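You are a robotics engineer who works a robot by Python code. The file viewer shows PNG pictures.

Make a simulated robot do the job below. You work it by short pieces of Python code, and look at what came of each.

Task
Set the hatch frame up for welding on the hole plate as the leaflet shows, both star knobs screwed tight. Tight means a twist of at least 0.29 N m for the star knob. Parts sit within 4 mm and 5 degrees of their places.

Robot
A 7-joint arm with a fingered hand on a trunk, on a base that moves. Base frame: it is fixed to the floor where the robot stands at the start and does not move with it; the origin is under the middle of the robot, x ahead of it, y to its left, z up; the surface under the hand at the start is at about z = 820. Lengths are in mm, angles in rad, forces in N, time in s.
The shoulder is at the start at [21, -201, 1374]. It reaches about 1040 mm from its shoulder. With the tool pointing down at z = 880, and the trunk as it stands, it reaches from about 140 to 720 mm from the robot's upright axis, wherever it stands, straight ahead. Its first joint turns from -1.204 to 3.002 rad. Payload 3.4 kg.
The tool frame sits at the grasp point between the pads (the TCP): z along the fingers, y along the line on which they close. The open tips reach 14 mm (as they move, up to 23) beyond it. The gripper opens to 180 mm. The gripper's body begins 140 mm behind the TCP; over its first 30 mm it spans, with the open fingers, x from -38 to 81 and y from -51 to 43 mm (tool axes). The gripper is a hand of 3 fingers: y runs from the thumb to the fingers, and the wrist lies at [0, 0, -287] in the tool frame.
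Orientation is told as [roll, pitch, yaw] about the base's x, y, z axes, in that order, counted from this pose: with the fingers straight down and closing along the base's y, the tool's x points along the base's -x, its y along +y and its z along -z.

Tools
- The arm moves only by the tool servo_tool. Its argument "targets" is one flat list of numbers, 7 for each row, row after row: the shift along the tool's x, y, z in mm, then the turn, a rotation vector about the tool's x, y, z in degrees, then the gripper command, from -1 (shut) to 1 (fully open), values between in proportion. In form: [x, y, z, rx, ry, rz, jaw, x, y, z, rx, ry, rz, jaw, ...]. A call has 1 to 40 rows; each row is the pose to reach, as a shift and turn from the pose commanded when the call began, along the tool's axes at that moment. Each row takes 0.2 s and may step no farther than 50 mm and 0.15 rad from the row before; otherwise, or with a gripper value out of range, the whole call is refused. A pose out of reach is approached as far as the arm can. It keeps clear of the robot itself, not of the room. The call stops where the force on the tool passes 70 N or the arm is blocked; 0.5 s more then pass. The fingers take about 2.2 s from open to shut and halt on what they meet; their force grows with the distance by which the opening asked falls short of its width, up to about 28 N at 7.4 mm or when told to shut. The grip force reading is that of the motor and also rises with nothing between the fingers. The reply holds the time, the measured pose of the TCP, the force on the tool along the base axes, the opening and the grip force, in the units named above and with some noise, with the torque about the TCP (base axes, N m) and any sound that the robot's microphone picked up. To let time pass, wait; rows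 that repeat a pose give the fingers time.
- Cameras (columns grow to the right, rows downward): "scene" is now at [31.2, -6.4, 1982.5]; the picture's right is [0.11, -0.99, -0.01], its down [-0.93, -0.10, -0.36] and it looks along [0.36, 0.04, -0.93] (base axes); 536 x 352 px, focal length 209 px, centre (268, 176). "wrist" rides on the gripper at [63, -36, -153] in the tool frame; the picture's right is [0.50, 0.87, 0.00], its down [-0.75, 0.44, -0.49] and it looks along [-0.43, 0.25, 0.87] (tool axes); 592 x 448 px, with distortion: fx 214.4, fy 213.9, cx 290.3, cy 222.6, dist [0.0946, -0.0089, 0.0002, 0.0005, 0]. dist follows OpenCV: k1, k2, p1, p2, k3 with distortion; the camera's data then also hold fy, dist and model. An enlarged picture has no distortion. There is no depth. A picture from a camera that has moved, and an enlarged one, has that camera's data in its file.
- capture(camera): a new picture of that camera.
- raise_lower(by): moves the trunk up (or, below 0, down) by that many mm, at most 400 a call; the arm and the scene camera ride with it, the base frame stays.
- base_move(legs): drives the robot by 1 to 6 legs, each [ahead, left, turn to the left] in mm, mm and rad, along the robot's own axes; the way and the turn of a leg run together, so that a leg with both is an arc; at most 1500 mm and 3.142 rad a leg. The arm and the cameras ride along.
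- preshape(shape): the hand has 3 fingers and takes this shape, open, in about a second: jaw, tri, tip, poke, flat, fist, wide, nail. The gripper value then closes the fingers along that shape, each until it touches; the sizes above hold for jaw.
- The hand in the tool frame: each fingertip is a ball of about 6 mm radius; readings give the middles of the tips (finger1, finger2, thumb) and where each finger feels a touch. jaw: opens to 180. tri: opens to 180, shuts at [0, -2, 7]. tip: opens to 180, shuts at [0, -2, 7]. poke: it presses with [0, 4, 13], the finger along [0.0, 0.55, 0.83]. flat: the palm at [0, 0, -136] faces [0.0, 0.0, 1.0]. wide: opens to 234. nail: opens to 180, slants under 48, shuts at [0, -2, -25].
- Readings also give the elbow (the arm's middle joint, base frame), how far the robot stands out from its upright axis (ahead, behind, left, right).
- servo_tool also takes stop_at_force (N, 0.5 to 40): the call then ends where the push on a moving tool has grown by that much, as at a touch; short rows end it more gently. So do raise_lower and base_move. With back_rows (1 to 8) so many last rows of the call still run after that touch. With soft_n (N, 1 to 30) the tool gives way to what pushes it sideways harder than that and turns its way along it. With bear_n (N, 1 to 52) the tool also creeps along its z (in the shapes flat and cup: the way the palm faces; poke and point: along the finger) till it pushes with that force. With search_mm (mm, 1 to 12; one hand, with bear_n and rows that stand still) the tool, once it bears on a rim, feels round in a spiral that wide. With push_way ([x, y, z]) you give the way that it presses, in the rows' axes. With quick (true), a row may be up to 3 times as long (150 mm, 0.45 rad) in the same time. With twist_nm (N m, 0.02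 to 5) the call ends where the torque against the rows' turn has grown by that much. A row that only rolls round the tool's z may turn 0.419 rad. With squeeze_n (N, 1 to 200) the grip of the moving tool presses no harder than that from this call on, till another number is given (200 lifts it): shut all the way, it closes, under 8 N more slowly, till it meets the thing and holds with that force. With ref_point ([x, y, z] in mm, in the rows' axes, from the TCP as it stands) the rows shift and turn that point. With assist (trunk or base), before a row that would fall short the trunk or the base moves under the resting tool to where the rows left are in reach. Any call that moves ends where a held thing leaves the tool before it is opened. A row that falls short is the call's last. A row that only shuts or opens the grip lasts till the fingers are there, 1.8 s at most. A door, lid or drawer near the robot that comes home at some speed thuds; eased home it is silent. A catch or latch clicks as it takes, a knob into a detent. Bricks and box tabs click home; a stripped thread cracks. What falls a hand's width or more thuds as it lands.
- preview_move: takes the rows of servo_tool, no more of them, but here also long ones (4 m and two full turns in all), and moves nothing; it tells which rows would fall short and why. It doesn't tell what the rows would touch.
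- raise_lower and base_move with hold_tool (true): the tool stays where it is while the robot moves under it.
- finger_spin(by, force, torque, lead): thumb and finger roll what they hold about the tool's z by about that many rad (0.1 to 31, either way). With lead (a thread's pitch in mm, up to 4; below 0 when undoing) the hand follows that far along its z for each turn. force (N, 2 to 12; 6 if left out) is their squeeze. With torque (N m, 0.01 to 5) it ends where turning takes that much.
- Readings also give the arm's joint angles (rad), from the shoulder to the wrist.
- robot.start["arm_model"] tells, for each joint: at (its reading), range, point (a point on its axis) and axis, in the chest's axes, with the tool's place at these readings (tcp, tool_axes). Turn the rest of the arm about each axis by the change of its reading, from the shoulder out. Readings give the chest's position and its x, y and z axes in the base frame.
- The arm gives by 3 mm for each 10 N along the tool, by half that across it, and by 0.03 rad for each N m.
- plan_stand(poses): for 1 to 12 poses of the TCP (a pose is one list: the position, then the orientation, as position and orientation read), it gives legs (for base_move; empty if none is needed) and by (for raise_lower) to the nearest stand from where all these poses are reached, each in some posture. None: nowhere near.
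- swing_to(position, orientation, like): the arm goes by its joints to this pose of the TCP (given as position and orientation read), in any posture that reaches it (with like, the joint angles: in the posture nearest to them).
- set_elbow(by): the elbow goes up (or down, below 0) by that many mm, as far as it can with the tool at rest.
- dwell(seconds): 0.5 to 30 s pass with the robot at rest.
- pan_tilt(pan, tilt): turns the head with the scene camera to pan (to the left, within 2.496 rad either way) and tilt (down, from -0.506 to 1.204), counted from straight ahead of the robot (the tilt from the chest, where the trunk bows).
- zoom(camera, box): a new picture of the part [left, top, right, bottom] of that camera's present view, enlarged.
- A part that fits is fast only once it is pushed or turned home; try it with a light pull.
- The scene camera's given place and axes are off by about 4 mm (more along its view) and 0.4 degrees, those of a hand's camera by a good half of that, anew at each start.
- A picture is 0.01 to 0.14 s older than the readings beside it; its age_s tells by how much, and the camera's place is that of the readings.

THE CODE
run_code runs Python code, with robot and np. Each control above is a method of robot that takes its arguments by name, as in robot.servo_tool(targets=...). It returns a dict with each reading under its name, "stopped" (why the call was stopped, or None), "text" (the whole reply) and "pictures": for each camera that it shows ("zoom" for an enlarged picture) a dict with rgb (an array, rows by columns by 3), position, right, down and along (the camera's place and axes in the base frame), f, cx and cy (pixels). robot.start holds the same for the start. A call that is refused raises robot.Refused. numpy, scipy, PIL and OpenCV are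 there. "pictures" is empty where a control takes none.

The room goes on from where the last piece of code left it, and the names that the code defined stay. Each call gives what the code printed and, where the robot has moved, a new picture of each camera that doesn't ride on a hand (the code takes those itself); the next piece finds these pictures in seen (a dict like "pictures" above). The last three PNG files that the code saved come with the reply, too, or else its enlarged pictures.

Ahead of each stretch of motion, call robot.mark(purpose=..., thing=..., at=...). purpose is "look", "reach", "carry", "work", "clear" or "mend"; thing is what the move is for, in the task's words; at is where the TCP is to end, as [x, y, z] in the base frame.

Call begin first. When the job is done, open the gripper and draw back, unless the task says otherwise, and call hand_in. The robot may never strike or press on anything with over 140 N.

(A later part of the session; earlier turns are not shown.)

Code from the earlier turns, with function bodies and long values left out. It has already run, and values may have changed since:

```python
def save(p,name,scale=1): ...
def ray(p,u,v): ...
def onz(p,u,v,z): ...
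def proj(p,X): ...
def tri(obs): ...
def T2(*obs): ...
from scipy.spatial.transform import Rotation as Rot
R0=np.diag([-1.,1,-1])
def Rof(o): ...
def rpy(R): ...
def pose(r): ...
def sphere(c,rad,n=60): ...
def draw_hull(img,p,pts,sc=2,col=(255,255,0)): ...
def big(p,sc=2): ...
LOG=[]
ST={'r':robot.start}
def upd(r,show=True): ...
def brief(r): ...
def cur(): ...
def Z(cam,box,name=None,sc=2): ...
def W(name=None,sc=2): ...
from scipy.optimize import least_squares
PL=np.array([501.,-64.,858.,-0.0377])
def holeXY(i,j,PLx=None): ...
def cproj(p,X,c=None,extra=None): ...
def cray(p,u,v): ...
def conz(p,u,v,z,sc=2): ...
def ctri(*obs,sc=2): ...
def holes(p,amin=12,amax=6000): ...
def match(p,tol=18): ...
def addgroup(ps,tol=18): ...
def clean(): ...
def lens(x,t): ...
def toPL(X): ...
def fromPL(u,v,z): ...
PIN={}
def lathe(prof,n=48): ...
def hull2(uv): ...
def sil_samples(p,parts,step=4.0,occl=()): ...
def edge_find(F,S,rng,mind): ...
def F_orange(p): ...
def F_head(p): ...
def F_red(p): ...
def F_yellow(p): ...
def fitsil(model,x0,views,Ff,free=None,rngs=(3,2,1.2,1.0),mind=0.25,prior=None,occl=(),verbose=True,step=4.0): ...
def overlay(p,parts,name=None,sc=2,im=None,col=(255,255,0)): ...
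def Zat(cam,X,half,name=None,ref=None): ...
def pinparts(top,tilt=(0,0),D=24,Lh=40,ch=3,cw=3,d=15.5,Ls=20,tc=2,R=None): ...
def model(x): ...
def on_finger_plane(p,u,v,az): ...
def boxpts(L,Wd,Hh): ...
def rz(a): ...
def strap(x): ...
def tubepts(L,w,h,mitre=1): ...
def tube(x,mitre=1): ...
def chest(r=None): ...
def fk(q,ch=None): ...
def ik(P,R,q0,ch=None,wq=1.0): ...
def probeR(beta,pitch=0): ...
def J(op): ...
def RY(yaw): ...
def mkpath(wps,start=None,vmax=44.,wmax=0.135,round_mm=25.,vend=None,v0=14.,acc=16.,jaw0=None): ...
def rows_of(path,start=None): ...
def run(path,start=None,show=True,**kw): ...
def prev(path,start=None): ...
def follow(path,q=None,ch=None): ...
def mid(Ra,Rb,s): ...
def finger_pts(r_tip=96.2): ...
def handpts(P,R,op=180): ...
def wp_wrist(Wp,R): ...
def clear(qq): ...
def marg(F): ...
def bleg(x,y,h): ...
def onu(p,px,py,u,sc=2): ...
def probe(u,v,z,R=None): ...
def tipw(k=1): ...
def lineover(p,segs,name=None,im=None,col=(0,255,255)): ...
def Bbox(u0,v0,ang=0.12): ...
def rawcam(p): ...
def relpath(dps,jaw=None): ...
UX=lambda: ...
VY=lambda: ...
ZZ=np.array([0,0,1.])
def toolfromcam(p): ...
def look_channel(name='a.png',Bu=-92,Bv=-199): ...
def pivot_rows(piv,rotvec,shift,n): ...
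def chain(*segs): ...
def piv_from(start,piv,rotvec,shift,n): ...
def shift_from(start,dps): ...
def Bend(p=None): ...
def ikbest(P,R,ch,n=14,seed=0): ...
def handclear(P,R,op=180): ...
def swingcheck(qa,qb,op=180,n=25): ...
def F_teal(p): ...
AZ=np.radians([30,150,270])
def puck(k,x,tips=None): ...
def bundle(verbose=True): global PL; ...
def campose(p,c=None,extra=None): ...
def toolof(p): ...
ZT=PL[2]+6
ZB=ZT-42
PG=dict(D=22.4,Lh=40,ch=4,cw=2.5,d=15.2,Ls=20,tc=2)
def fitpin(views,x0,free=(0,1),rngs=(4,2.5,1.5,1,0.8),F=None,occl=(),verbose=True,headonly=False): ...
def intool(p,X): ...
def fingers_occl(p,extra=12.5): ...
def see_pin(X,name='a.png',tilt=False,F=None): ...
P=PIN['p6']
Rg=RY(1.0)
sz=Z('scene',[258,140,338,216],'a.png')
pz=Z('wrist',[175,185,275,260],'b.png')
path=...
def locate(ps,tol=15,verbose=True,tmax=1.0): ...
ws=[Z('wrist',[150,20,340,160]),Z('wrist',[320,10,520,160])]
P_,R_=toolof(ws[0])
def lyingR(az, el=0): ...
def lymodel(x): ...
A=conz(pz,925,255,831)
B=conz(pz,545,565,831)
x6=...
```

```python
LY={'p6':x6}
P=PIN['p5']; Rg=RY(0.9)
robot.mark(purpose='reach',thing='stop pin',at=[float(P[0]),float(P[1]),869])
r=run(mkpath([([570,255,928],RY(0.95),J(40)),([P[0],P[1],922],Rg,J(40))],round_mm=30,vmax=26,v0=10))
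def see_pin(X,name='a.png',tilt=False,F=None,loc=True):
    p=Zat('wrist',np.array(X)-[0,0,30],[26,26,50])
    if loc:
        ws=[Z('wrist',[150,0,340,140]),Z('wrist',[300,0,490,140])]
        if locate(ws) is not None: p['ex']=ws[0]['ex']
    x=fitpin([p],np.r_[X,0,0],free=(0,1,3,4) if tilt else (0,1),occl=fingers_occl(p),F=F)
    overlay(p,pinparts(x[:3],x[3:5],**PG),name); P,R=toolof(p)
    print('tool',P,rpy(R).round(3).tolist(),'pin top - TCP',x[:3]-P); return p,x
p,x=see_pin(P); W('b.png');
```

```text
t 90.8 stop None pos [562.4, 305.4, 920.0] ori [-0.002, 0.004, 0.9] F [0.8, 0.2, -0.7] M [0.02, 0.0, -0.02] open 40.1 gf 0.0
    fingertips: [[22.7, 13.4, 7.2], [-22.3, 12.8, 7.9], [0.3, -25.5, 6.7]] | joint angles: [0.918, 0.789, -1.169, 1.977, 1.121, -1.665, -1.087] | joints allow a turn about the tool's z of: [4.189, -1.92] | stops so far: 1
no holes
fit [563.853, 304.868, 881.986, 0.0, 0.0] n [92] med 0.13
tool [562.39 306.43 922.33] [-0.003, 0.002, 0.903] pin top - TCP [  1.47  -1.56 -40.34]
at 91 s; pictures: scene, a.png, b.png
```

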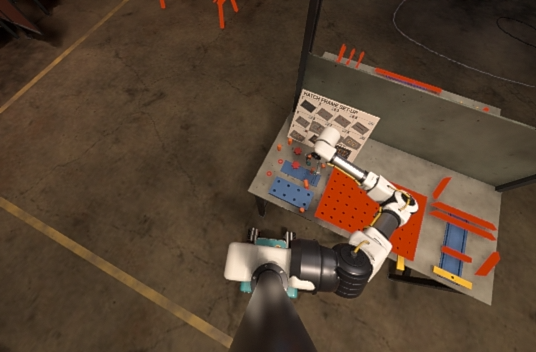

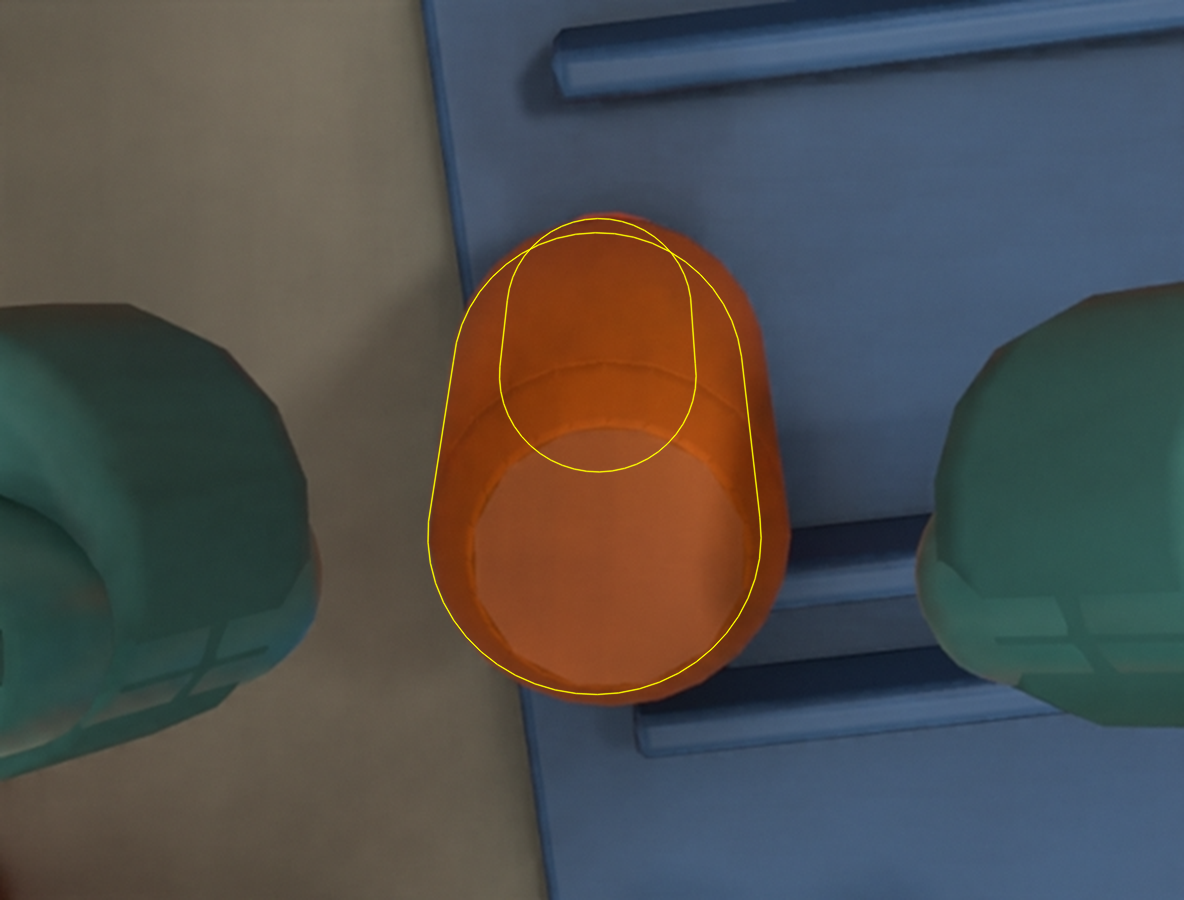

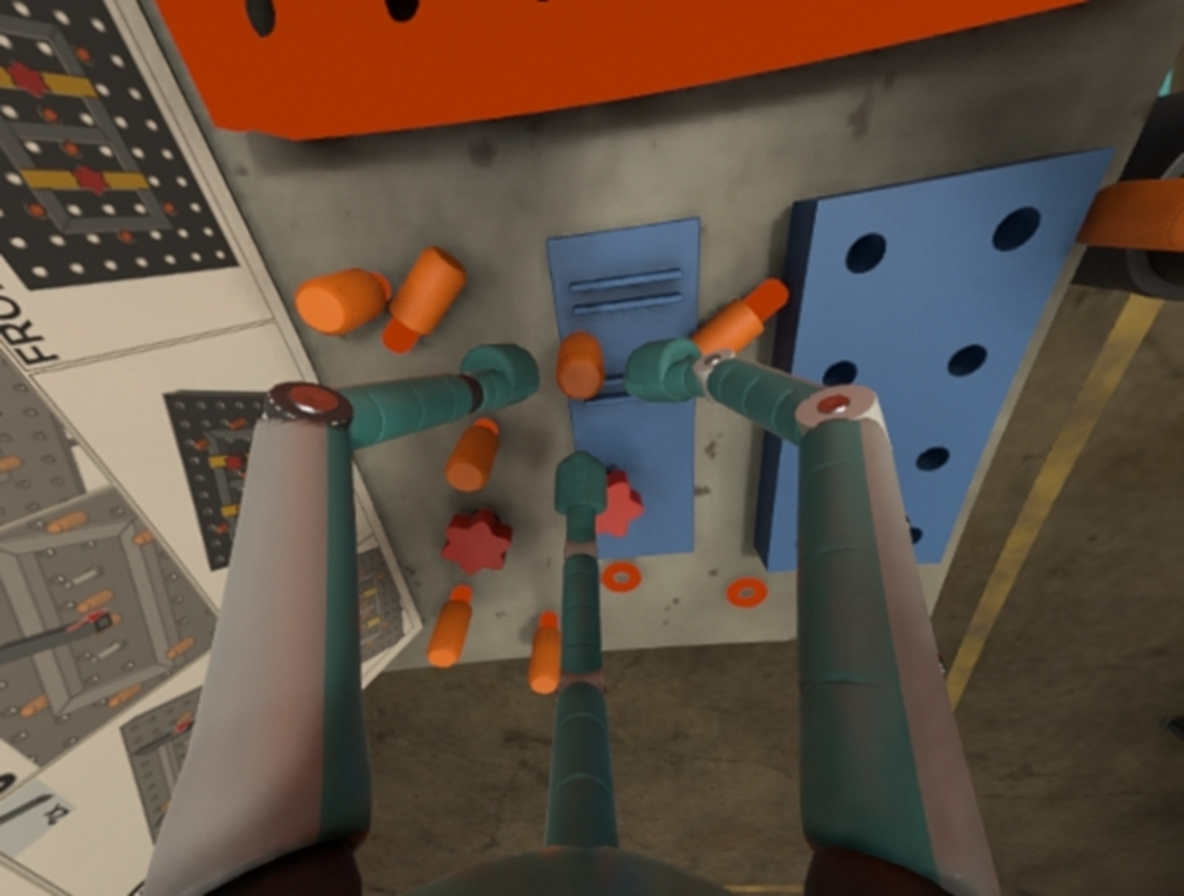

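```python
ps=[p,Z('wrist',[140,110,245,185]),Z('wrist',[205,200,290,355])]
def model(x):
    kw=dict(D=x[0],Lh=40,ch=x[1],cw=x[2],d=x[3],Ls=20,tc=2)
    return pinparts(np.array([x[4],x[5],x[6]+2]),**kw)+pinparts(np.array([x[7],x[8],x[6]]),**kw)+pinparts(np.array([x[9],x[10],x[6]]),**kw)+pinparts(np.array([x[11],x[12],ZB+x[0]/2]),R=lyingR(x[13]),**kw)
x=fitsil(model,np.r_[24,6,3,15.6,563,305,880,PIN['p4'][:2],PIN['p3'][:2],x6[:2],x6[3]],ps,F_orange,occl=fingers_occl(p),rngs=(3,2,1.2,.8,.6))
overlay(ps[0],model(x),'a.png'); overlay(ps[1],model(x),'b.png');
```

```text
fit [24.045, 4.058, 2.843, 15.815, 562.962, 305.055, 879.558, 670.277, 259.197, 633.906, 353.222, 622.977, 249.733, -2.426] n [161, 382, 45] med 0.05
at 91 s; pictures: a.png, b.png
```

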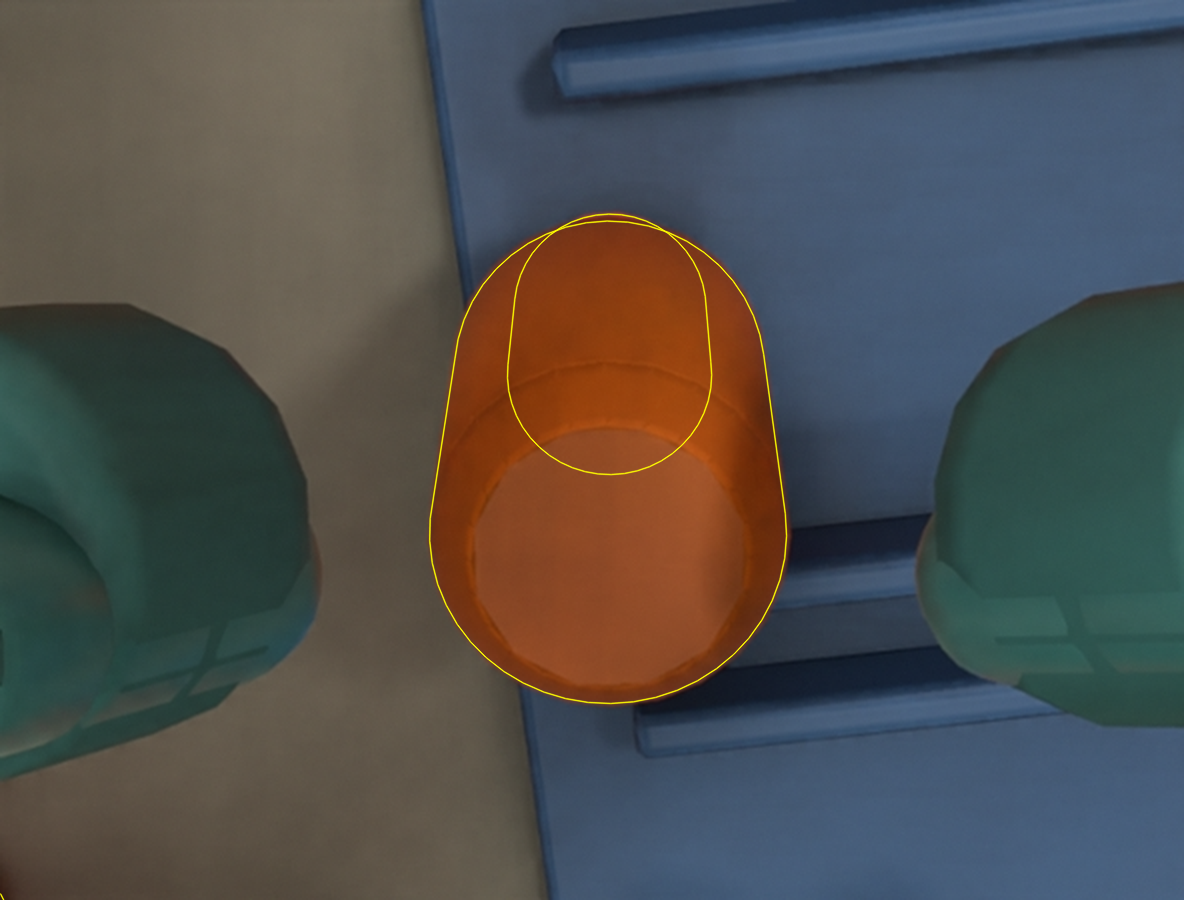

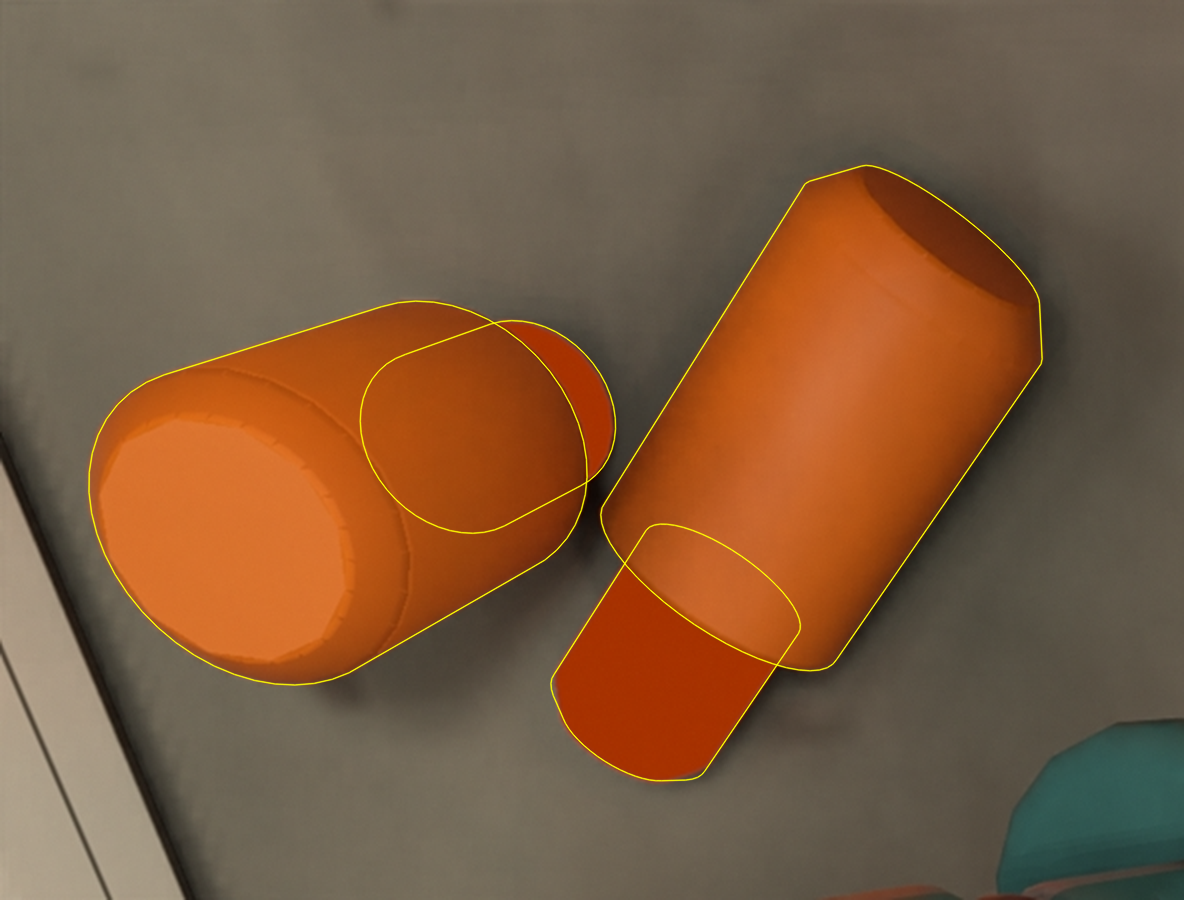

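```python
PG=dict(D=24.0,Lh=40,ch=4,cw=3,d=15.75,Ls=20,tc=2)
PIN['p4'][:2]=x[7:9]; PIN['p3'][:2]=x[9:11]; LY['p6']=np.r_[x[11],x[12],ZB+12,x[13],0]
top=np.array([x[4],x[5],x[6]+2]); st=toolof(p)
path=mkpath([([top[0],top[1],top[2]+20],Rg,J(38)),([top[0],top[1],top[2]-14],Rg,J(34))],start=st,vmax=16,v0=8,vend=4,round_mm=10)
r=run(path,start=st)
def inhand(name='a.png',x0=None,free=(0,1,2,3,4),F=None):
    P,R=cur(); x0=np.r_[P+[0,0,14],0,0] if x0 is None else x0
    p=Zat('wrist',x0[:3]-[0,0,28],[24,24,48])
    x=fitsil(lambda x:pinparts(x[:3],x[3:5],**PG),x0,[p],F_orange if F is None else F,free=free,occl=fingers_occl(p),rngs=(3,2,1.2,.8,.6),prior=[3,3,1.0,.03,.03],step=3)
    overlay(p,pinparts(x[:3],x[3:5],**PG),name); P,R=toolof(p)
    print('pin top in tool',R.T@(x[:3]-P),'axis',(R.T@Rot.from_rotvec([x[3],x[4],0]).apply([0,0,-1])).round(3).tolist()); return p,x
p,x=inhand('a.png',np.r_[top,0,0],free=(0,1))
```

```text
t 92.3 stop None pos [565.4, 303.5, 867.2] ori [-0.001, 0.001, 0.891] F [0.2, 0.3, 0.8] M [-0.03, -0.01, 0.01] open 33.6 gf 0.1
    fingertips: [[20.4, 12.5, 6.4], [-20.7, 11.6, 7.6], [0.0, -23.0, 7.5]] | joint angles: [0.853, 0.771, -1.208, 1.899, 1.044, -1.573, -1.121] | joints allow a turn about the tool's z of: [4.538, -1.92] | stops so far: 1
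fit [562.253, 305.148, 881.558, 0.0, 0.0] n [152] med 0.05
pin top in tool [ -0.55   2.03 -14.06] axis [-0.001, -0.001, 1.0]
at 92 s; pictures: scene, a.png
```

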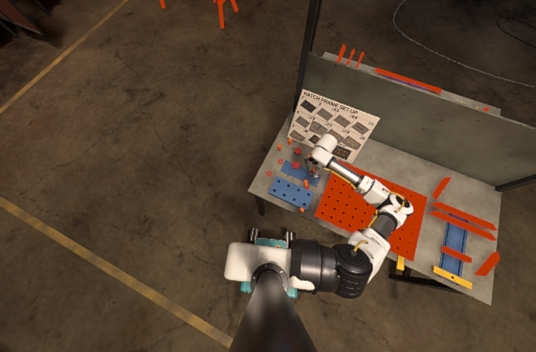

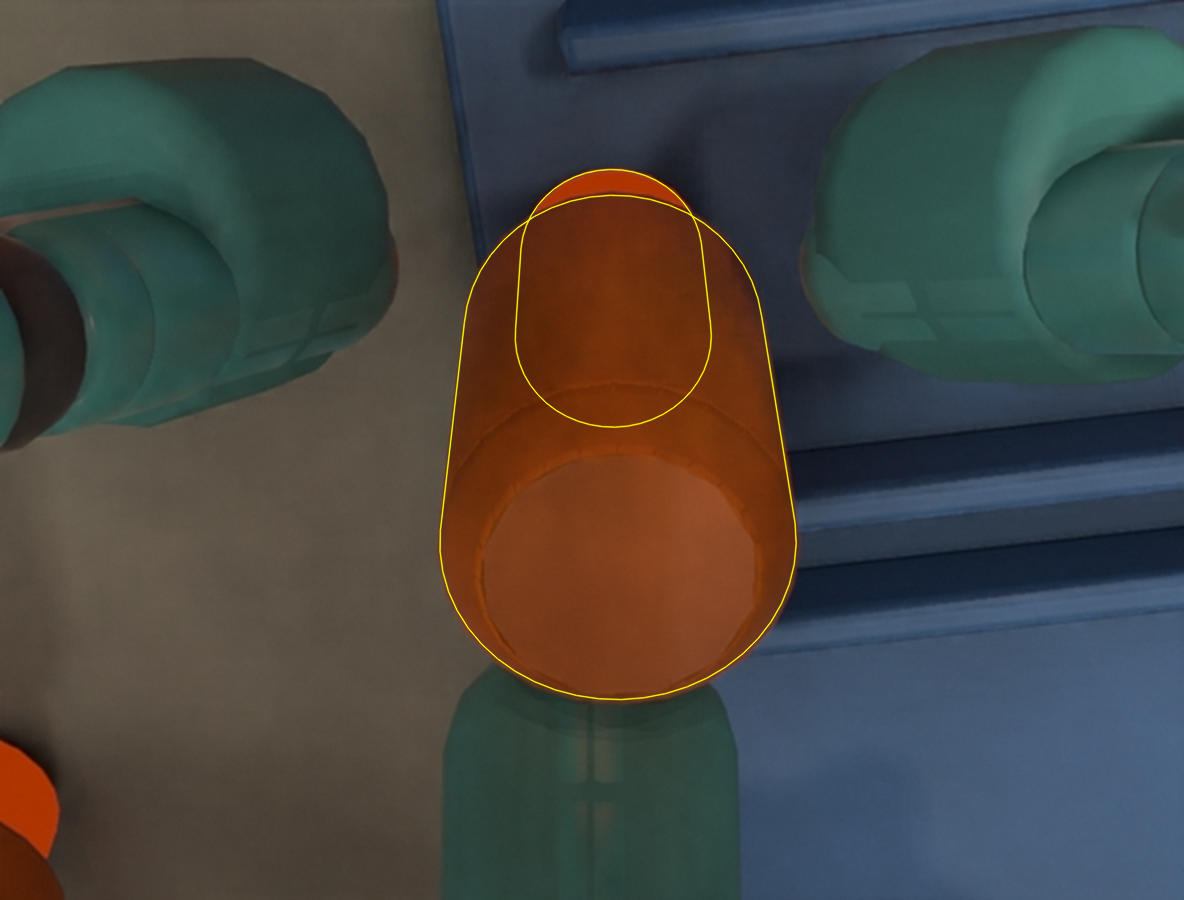

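```python
r=upd(robot.servo_tool(targets=[-0.5,1.7,0,0,0,0,J(30),-0.5,1.7,0,0,0,0,-1],squeeze_n=14)); ST['jaw']=-1
p,x=inhand('a.png',np.r_[top,0,0])
```

```text
t 93.8 stop None pos [564.9, 302.9, 868.1] ori [-0.001, 0.001, 0.891] F [0.2, -0.2, 0.5] M [-0.03, 0.01, 0.01] open 20.5 gf 9.2
    fingertips: [[14.0, 8.6, 6.7], [-12.5, 8.0, 7.0], [0.2, -14.9, 5.5]] | touch: [[10.3, 7.6, 7.3], [-10.5, 4.9, 7.3], [1.0, -10.7, 7.4]] | joint angles: [0.852, 0.771, -1.21, 1.901, 1.042, -1.573, -1.117] | joints allow a turn about the tool's z of: [4.538, -1.92] | stops so far: 1
fit [563.102, 306.091, 881.731, -0.005, 0.003] n [34] med 0.05
pin top in tool [ -0.76   1.27 -12.91] axis [0.003, -0.001, 1.0]
at 94 s; pictures: scene, a.png
```

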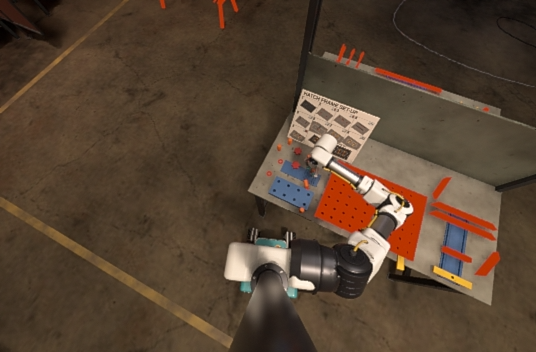

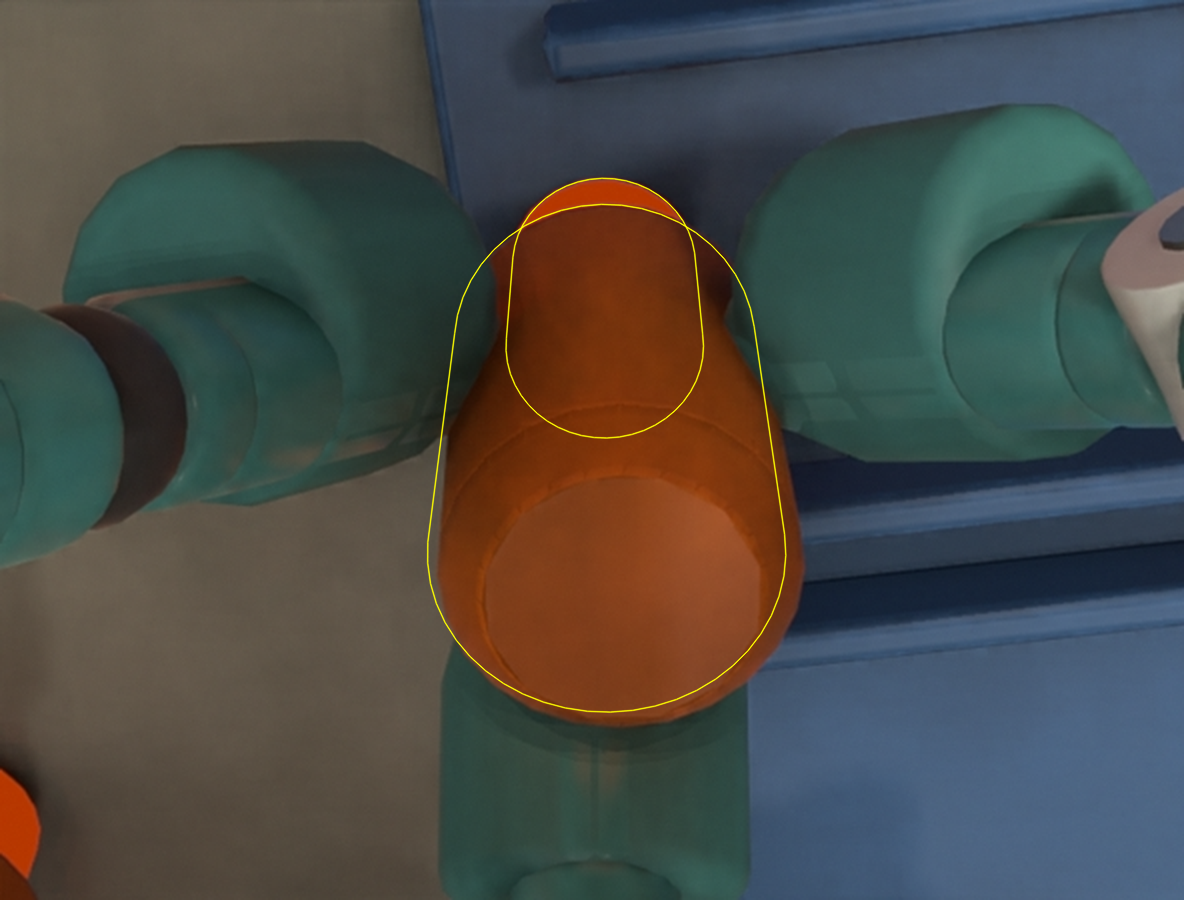

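```python
def pucks_occl(p,ks=(0,2)):
    P,R=toolof(p); out=[]
    for k in ks:
        t=np.array(ST['r']['fingertips'][k]); e=np.array([np.cos(AZ[k]),np.sin(AZ[k]),0])
        out.append((lathe([(12,-15),(12.5,4)],16)+t+e*5.5)@R.T+P)
    return out
def pin_tool_parts(y):   # y: top (3) and tilt (2) in the tool frame
    return pinparts(np.array(y[:3]),R=Rot.from_rotvec([y[3],y[4],0]).as_matrix()@R0,**PG)
def inhand(name='a.png',y0=(0,0.5,-13.5,0,0),F=None,head=False,prior=(2,2,1.5,.03,.03)):
    P,R=cur(); p=Zat('wrist',P+R@[0,0,14],[24,24,46]); P,R=toolof(p)
    m=lambda y:[a@R.T+P for a in pin_tool_parts(y)[:1 if head else 2]]
    y=fitsil(m,y0,[p],(F_head if head else F_orange) if F is None else F,occl=pucks_occl(p),rngs=(3,2,1.5,1,.7,.5),prior=prior,step=3,verbose=False)
    if name: overlay(p,[a@R.T+P for a in pin_tool_parts(y)],name)
    ax=Rot.from_rotvec([y[3],y[4],0]).apply([0,0,1]); tip=y[:3]+60*ax
    print('in hand: top',y[:3],'tilt deg',np.degrees(y[3:5]),'tip',tip); return y
y=inhand('a.png')
def pin_axis(y): return Rot.from_rotvec([y[3],y[4],0]).apply([0,0,1])
def align(a,b):
    v=np.cross(a,b); s=np.linalg.norm(v); return np.eye(3) if s<1e-9 else Rot.from_rotvec(v/s*np.arctan2(s,a@b)).as_matrix()
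def pin_pose(y,hole,gap,Rnom):
    """tool pose that holds the pin upright with its tip gap mm over the plate"""
    ax=pin_axis(y); R=align(Rnom@ax,-ZZ)@Rnom; X=holeXY(*hole); X[2]=ZT+gap
    return X-R@(y[:3]+60*ax),R
hole=(2,8); Ph,Rh=pin_pose(y,hole,14,RY(0.4)); P0,Rr=cur()
robot.mark(purpose='carry',thing='stop pin',at=[float(v) for v in Ph-[0,0,34]])
path=mkpath([(P0+[0,0,95],Rr,None),([590,150,975],RY(.8),None),(Ph+[0,25,40],Rh,None),(Ph,Rh,None)],round_mm=45,v0=10); prev(path)
print(np.array([a for a,b,c in path]))
```

```text
in hand: top [ -0.11   2.02 -15.18] tilt deg [1.2  0.18] tip [ 0.08  0.76 44.81]
17 rows: every row is in reach
fingertips at the last pose, as now bent (base frame): [[581.0, -182.0, 913.0], [606.0, -172.0, 913.0], [603.0, -198.0, 914.0]]
[[ 564.9   302.9   885.14]
 [ 564.93  302.74  916.85]
 [ 566.05  295.92  952.48]
 [ 571.15  264.82  965.65]
 [ 577.93  223.55  969.27]
 [ 584.66  181.87  972.43]
 [ 589.5   139.99  973.95]
 [ 590.98   97.76  972.6 ]
 [ 591.8    55.45  970.67]
 [ 592.6    13.15  968.73]
 [ 593.41  -29.15  966.8 ]
 [ 594.21  -71.45  964.86]
 [ 595.01 -113.63  962.81]
 [ 595.62 -148.32  957.39]
 [ 595.86 -168.9   943.45]
 [ 595.9  -180.11  929.09]
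 [ 595.91 -185.74  920.77]]
at 94 s; pictures: scene, a.png
```

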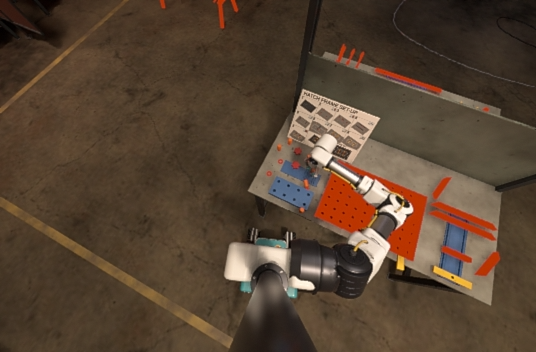

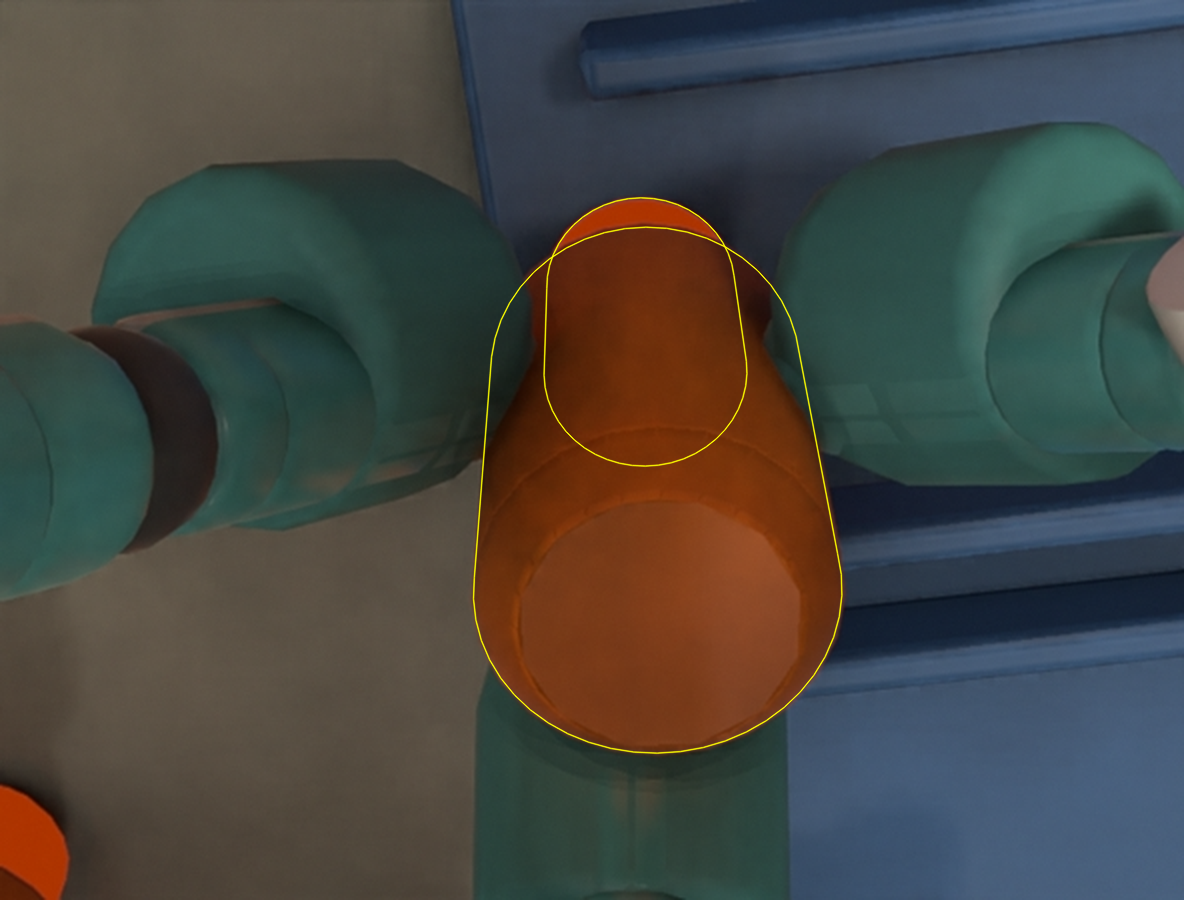

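```python
def inhand(name='a.png',y0=(0,0.5,-13.5,0,0),F=None,head=False,free=(0,1,3,4),show=True):
    P,R=cur(); p=Zat('wrist',P+R@[0,0,14],[24,24,46]); P,R=toolof(p)
    m=lambda y:[a@R.T+P for a in pin_tool_parts(y)[:1 if head else 2]]
    y=fitsil(m,y0,[p],(F_head if head else F_orange) if F is None else F,free=free,occl=pucks_occl(p),rngs=(3,2,1.5,1,.7,.5),prior=(2,2,1,.03,.03),step=3,verbose=False)
    if name: overlay(p,[a@R.T+P for a in pin_tool_parts(y)],name)
    if show: print('in hand: top',y[:3],'tilt deg',np.degrees(y[3:5]),'tip',y[:3]+60*pin_axis(y))
    return y
y=inhand(None,(0,1,-13.7,0,0))
Ph,Rh=pin_pose(y,hole,14,RY(0.4))
path=mkpath([(P0+[0,0,95],Rr,None),([590,150,975],RY(.8),None),(Ph+[0,25,40],Rh,None),(Ph,Rh,None)],round_mm=45,v0=10)
r=run(path)
def loc_tool(boxes=([130,0,330,150],[280,0,480,150],[90,110,260,260],[330,110,500,260]),extra=()):
    ws=[Z('wrist',b) for b in boxes]+list(extra); locate(ws); return toolof(ws[0]),ws
def circle(c,rad,n=40):
    a=np.linspace(0,2*np.pi,n); return np.stack([c[0]+rad*np.cos(a),c[1]+rad*np.sin(a),c[2]+0*a],1)
def look_hole(y,hole,name='b.png'):
    P,R=cur(); p=Zat('wrist',P+R@[0,0,30],[26,26,56]); st,ws=loc_tool(); p['ex']=ws[0].get('ex',np.zeros(6))
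    P,R=toolof(p); X=holeXY(*hole); X[2]=ZT
    overlay(p,[a@R.T+P for a in pin_tool_parts(y)]+[circle(X,8.1)],name)
    print('tip - hole',P+R@(y[:3]+60*pin_axis(y))-X,'axis',(R@pin_axis(y)).round(3).tolist()); return st
y2=inhand('a.png',y,head=True)
st=look_hole(y,hole); W('c.png');
```

```text
in hand: top [ -1.     2.55 -13.7 ] tilt deg [1.5  0.66] tip [-0.3   0.98 46.28]
t 97.9 stop None pos [598.7, -184.0, 919.6] ori [0.023, -0.008, 0.407] F [0.9, -0.7, -1.7] M [-0.03, 0.03, 0.03] open 20.7 gf 14.0
    fingertips: [[15.6, 8.8, 7.3], [-12.5, 8.0, 7.0], [-0.3, -13.9, 5.7]] | touch: [[12.3, 6.6, 7.6], [-8.4, 5.2, 7.1], [1.3, -11.0, 6.7]] | joint angles: [0.641, 1.532, -0.99, 1.578, 1.555, -1.213, -1.634] | joints allow a turn about the tool's z of: [4.538, -1.222] | stops so far: 1
in hand: top [ -0.36   2.61 -13.7 ] tilt deg [1.9 0.2] tip [-0.16  0.62 46.27]
located by 17 holes: shift [0.33 1.17 0.4 ] turn [ 0.6 -1.4 -1. ] mrad; rms 0.09
tip - hole [ 1.54  1.61 12.67] axis [-0.004, -0.005, -1.0]
at 98 s; pictures: scene, a.png, b.png, c.png
```

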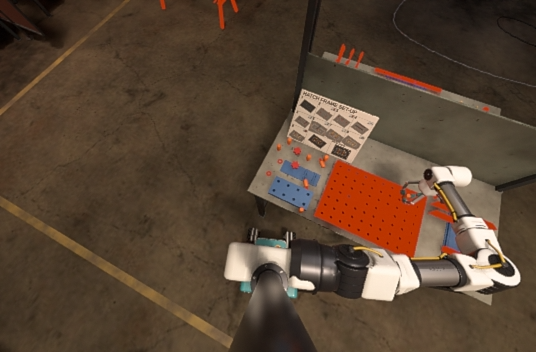

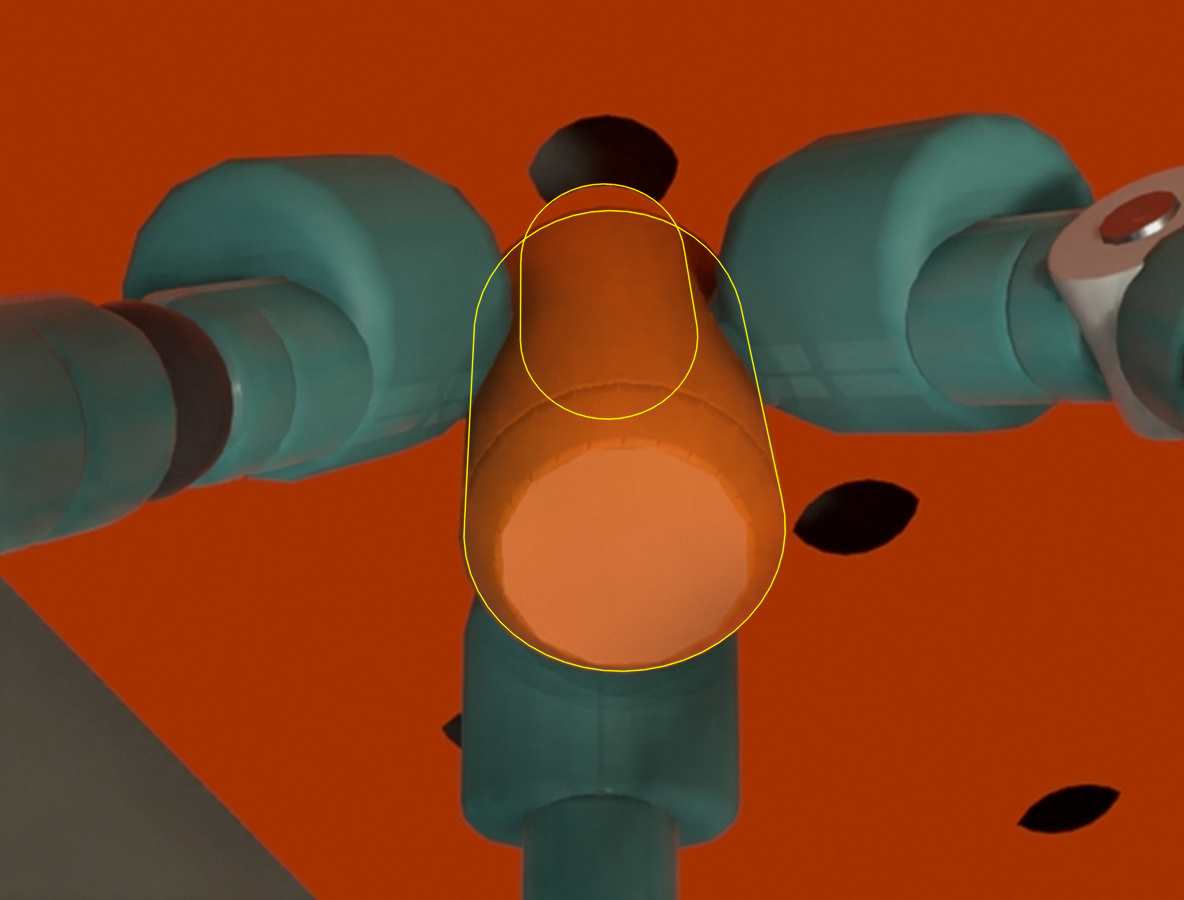

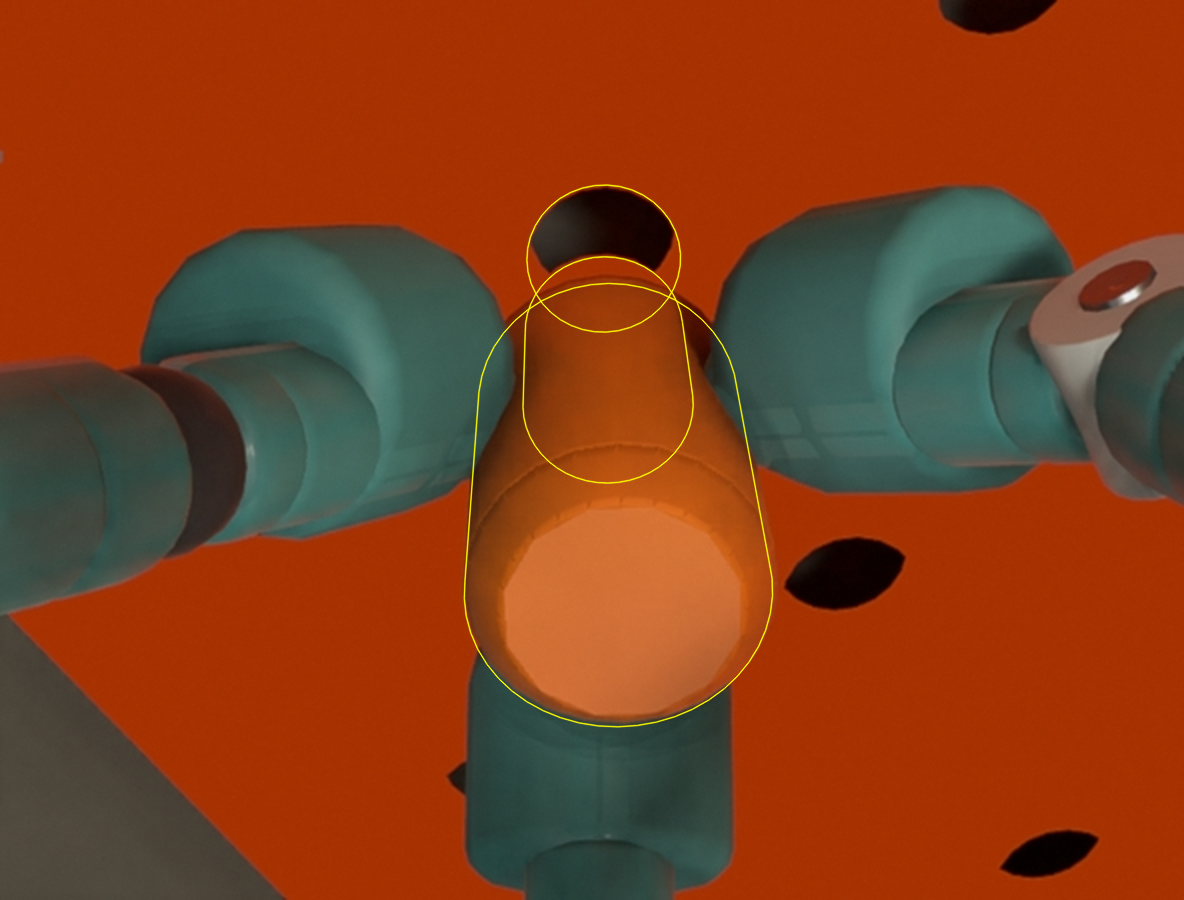

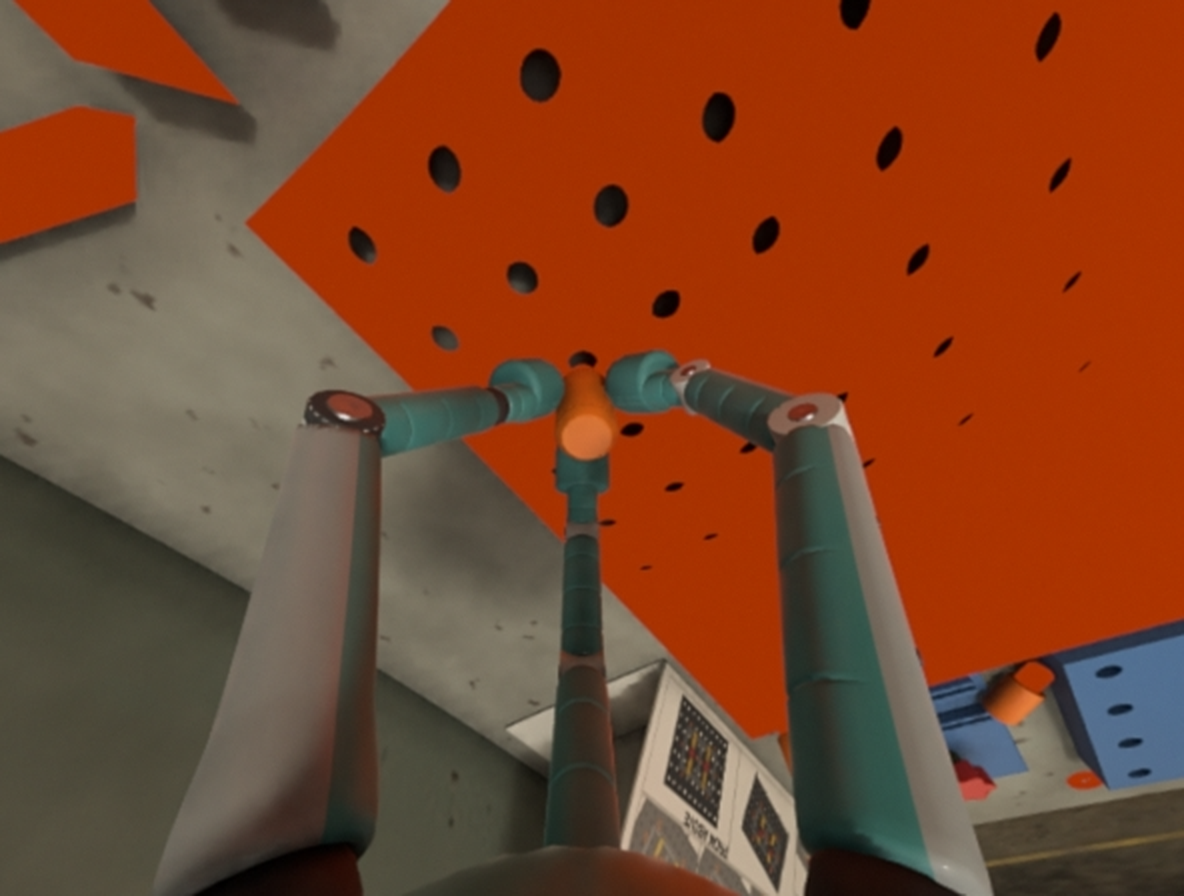

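```python
def insert_pin(y,hole,st,force=9):
    P,R=st; Pt,Rt=pin_pose(y,hole,0,R)
    g=P[2]-Pt[2]
    gs=[g*0.6,3,0,-3,-7,-11,-15,-18,-20,-22,-24]
    path=[(Pt+ZZ*h,Rt,ST['jaw']) for h in gs]
    r=run(path,start=st,stop_at_force=force); return r
r=insert_pin(y2,hole,st)
st=look_hole(y2,hole,'a.png')
```

```text
t 99.9 stop stopped in row 8: the force on the tool changed by as much as was asked; the commanded pose now lies on the row's line, as far along as the tool got pos [595.5, -187.8, 904.0] ori [0.034, -0.006, 0.407] F [0.1, 0.3, 2.1] M [0.03, 0.03, -0.01] open 20.7 gf 14.1
    fingertips: [[15.0, 8.7, 6.9], [-12.2, 8.3, 6.4], [-0.4, -15.0, 5.9]] | touch: [[12.0, 5.8, 7.7], [-9.2, 6.0, 5.9], [1.4, -11.1, 7.0]] | joint angles: [0.62, 1.515, -0.997, 1.543, 1.562, -1.187, -1.656] | joints allow a turn about the tool's z of: [4.538, -1.222] | stops so far: 1 | stopped in row 8: the force on the tool changed by as much as was asked; the commanded pose now lies on the row's line, as far along as the tool got
located by 18 holes: shift [0.23 0.62 0.68] turn [ 2.  -0.6  0.6] mrad; rms 0.09
tip - hole [-0.58 -1.53 -3.28] axis [0.003, -0.001, -1.0]
at 100 s; pictures: scene, a.png
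```

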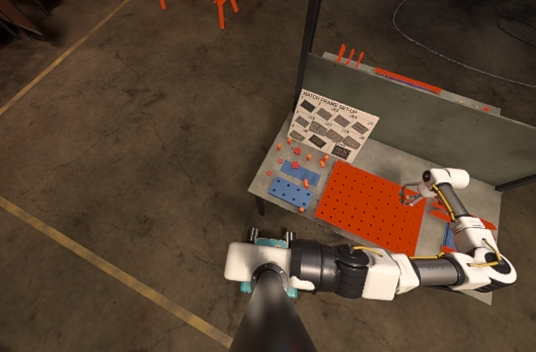

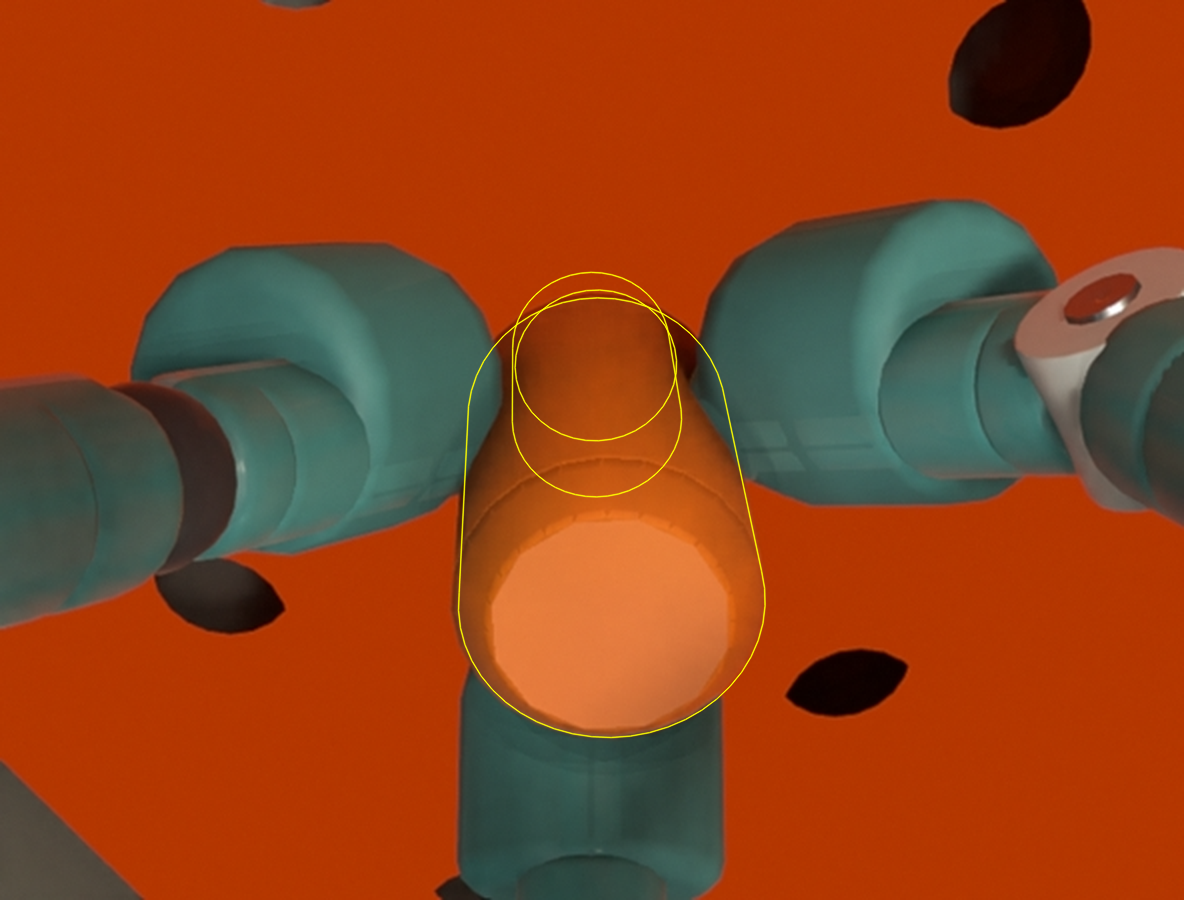

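```python
P,R=st; Pt,Rt=pin_pose(y2,hole,0,R)
path=[(Pt+ZZ*h,Rt,-1) for h in (-3.3,-5,-8,-11,-14,-17,-19,-21,-23)]
r=run(path,start=st,stop_at_force=12)
st=look_hole(y2,hole,'a.png'); y3=inhand('b.png',y2,head=True,free=(0,1,2,3,4))
```

```text
t 101.6 stop stopped in row 6: the force on the tool changed by as much as was asked; the commanded pose now lies on the row's line, as far along as the tool got pos [596.1, -185.2, 903.1] ori [0.037, -0.004, 0.405] F [-0.5, -0.5, 3.7] M [-0.02, 0.03, -0.03] open 20.9 gf 14.1
    fingertips: [[15.0, 8.7, 6.9], [-12.5, 7.4, 5.9], [-0.9, -15.3, 7.2]] | touch: [[11.2, 6.4, 7.4], [-8.9, 5.8, 6.2], [1.0, -11.4, 6.7]] | joint angles: [0.618, 1.508, -0.991, 1.539, 1.562, -1.192, -1.656] | joints allow a turn about the tool's z of: [4.538, -1.222] | stops so far: 1 | stopped in row 6: the force on the tool changed by as much as was asked; the commanded pose now lies on the row's line, as far along as the tool got
located by 18 holes: shift [ 0.65 -0.18  1.2 ] turn [ 1.8 -1.5 -0.8] mrad; rms 0.09
tip - hole [-0.37  0.62 -3.96] axis [-0.0, 0.001, -1.0]
in hand: top [  0.95   1.56 -17.21] tilt deg [2.22 0.23] tip [ 1.19 -0.76 42.74]
at 102 s; pictures: scene, a.png, b.png
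```

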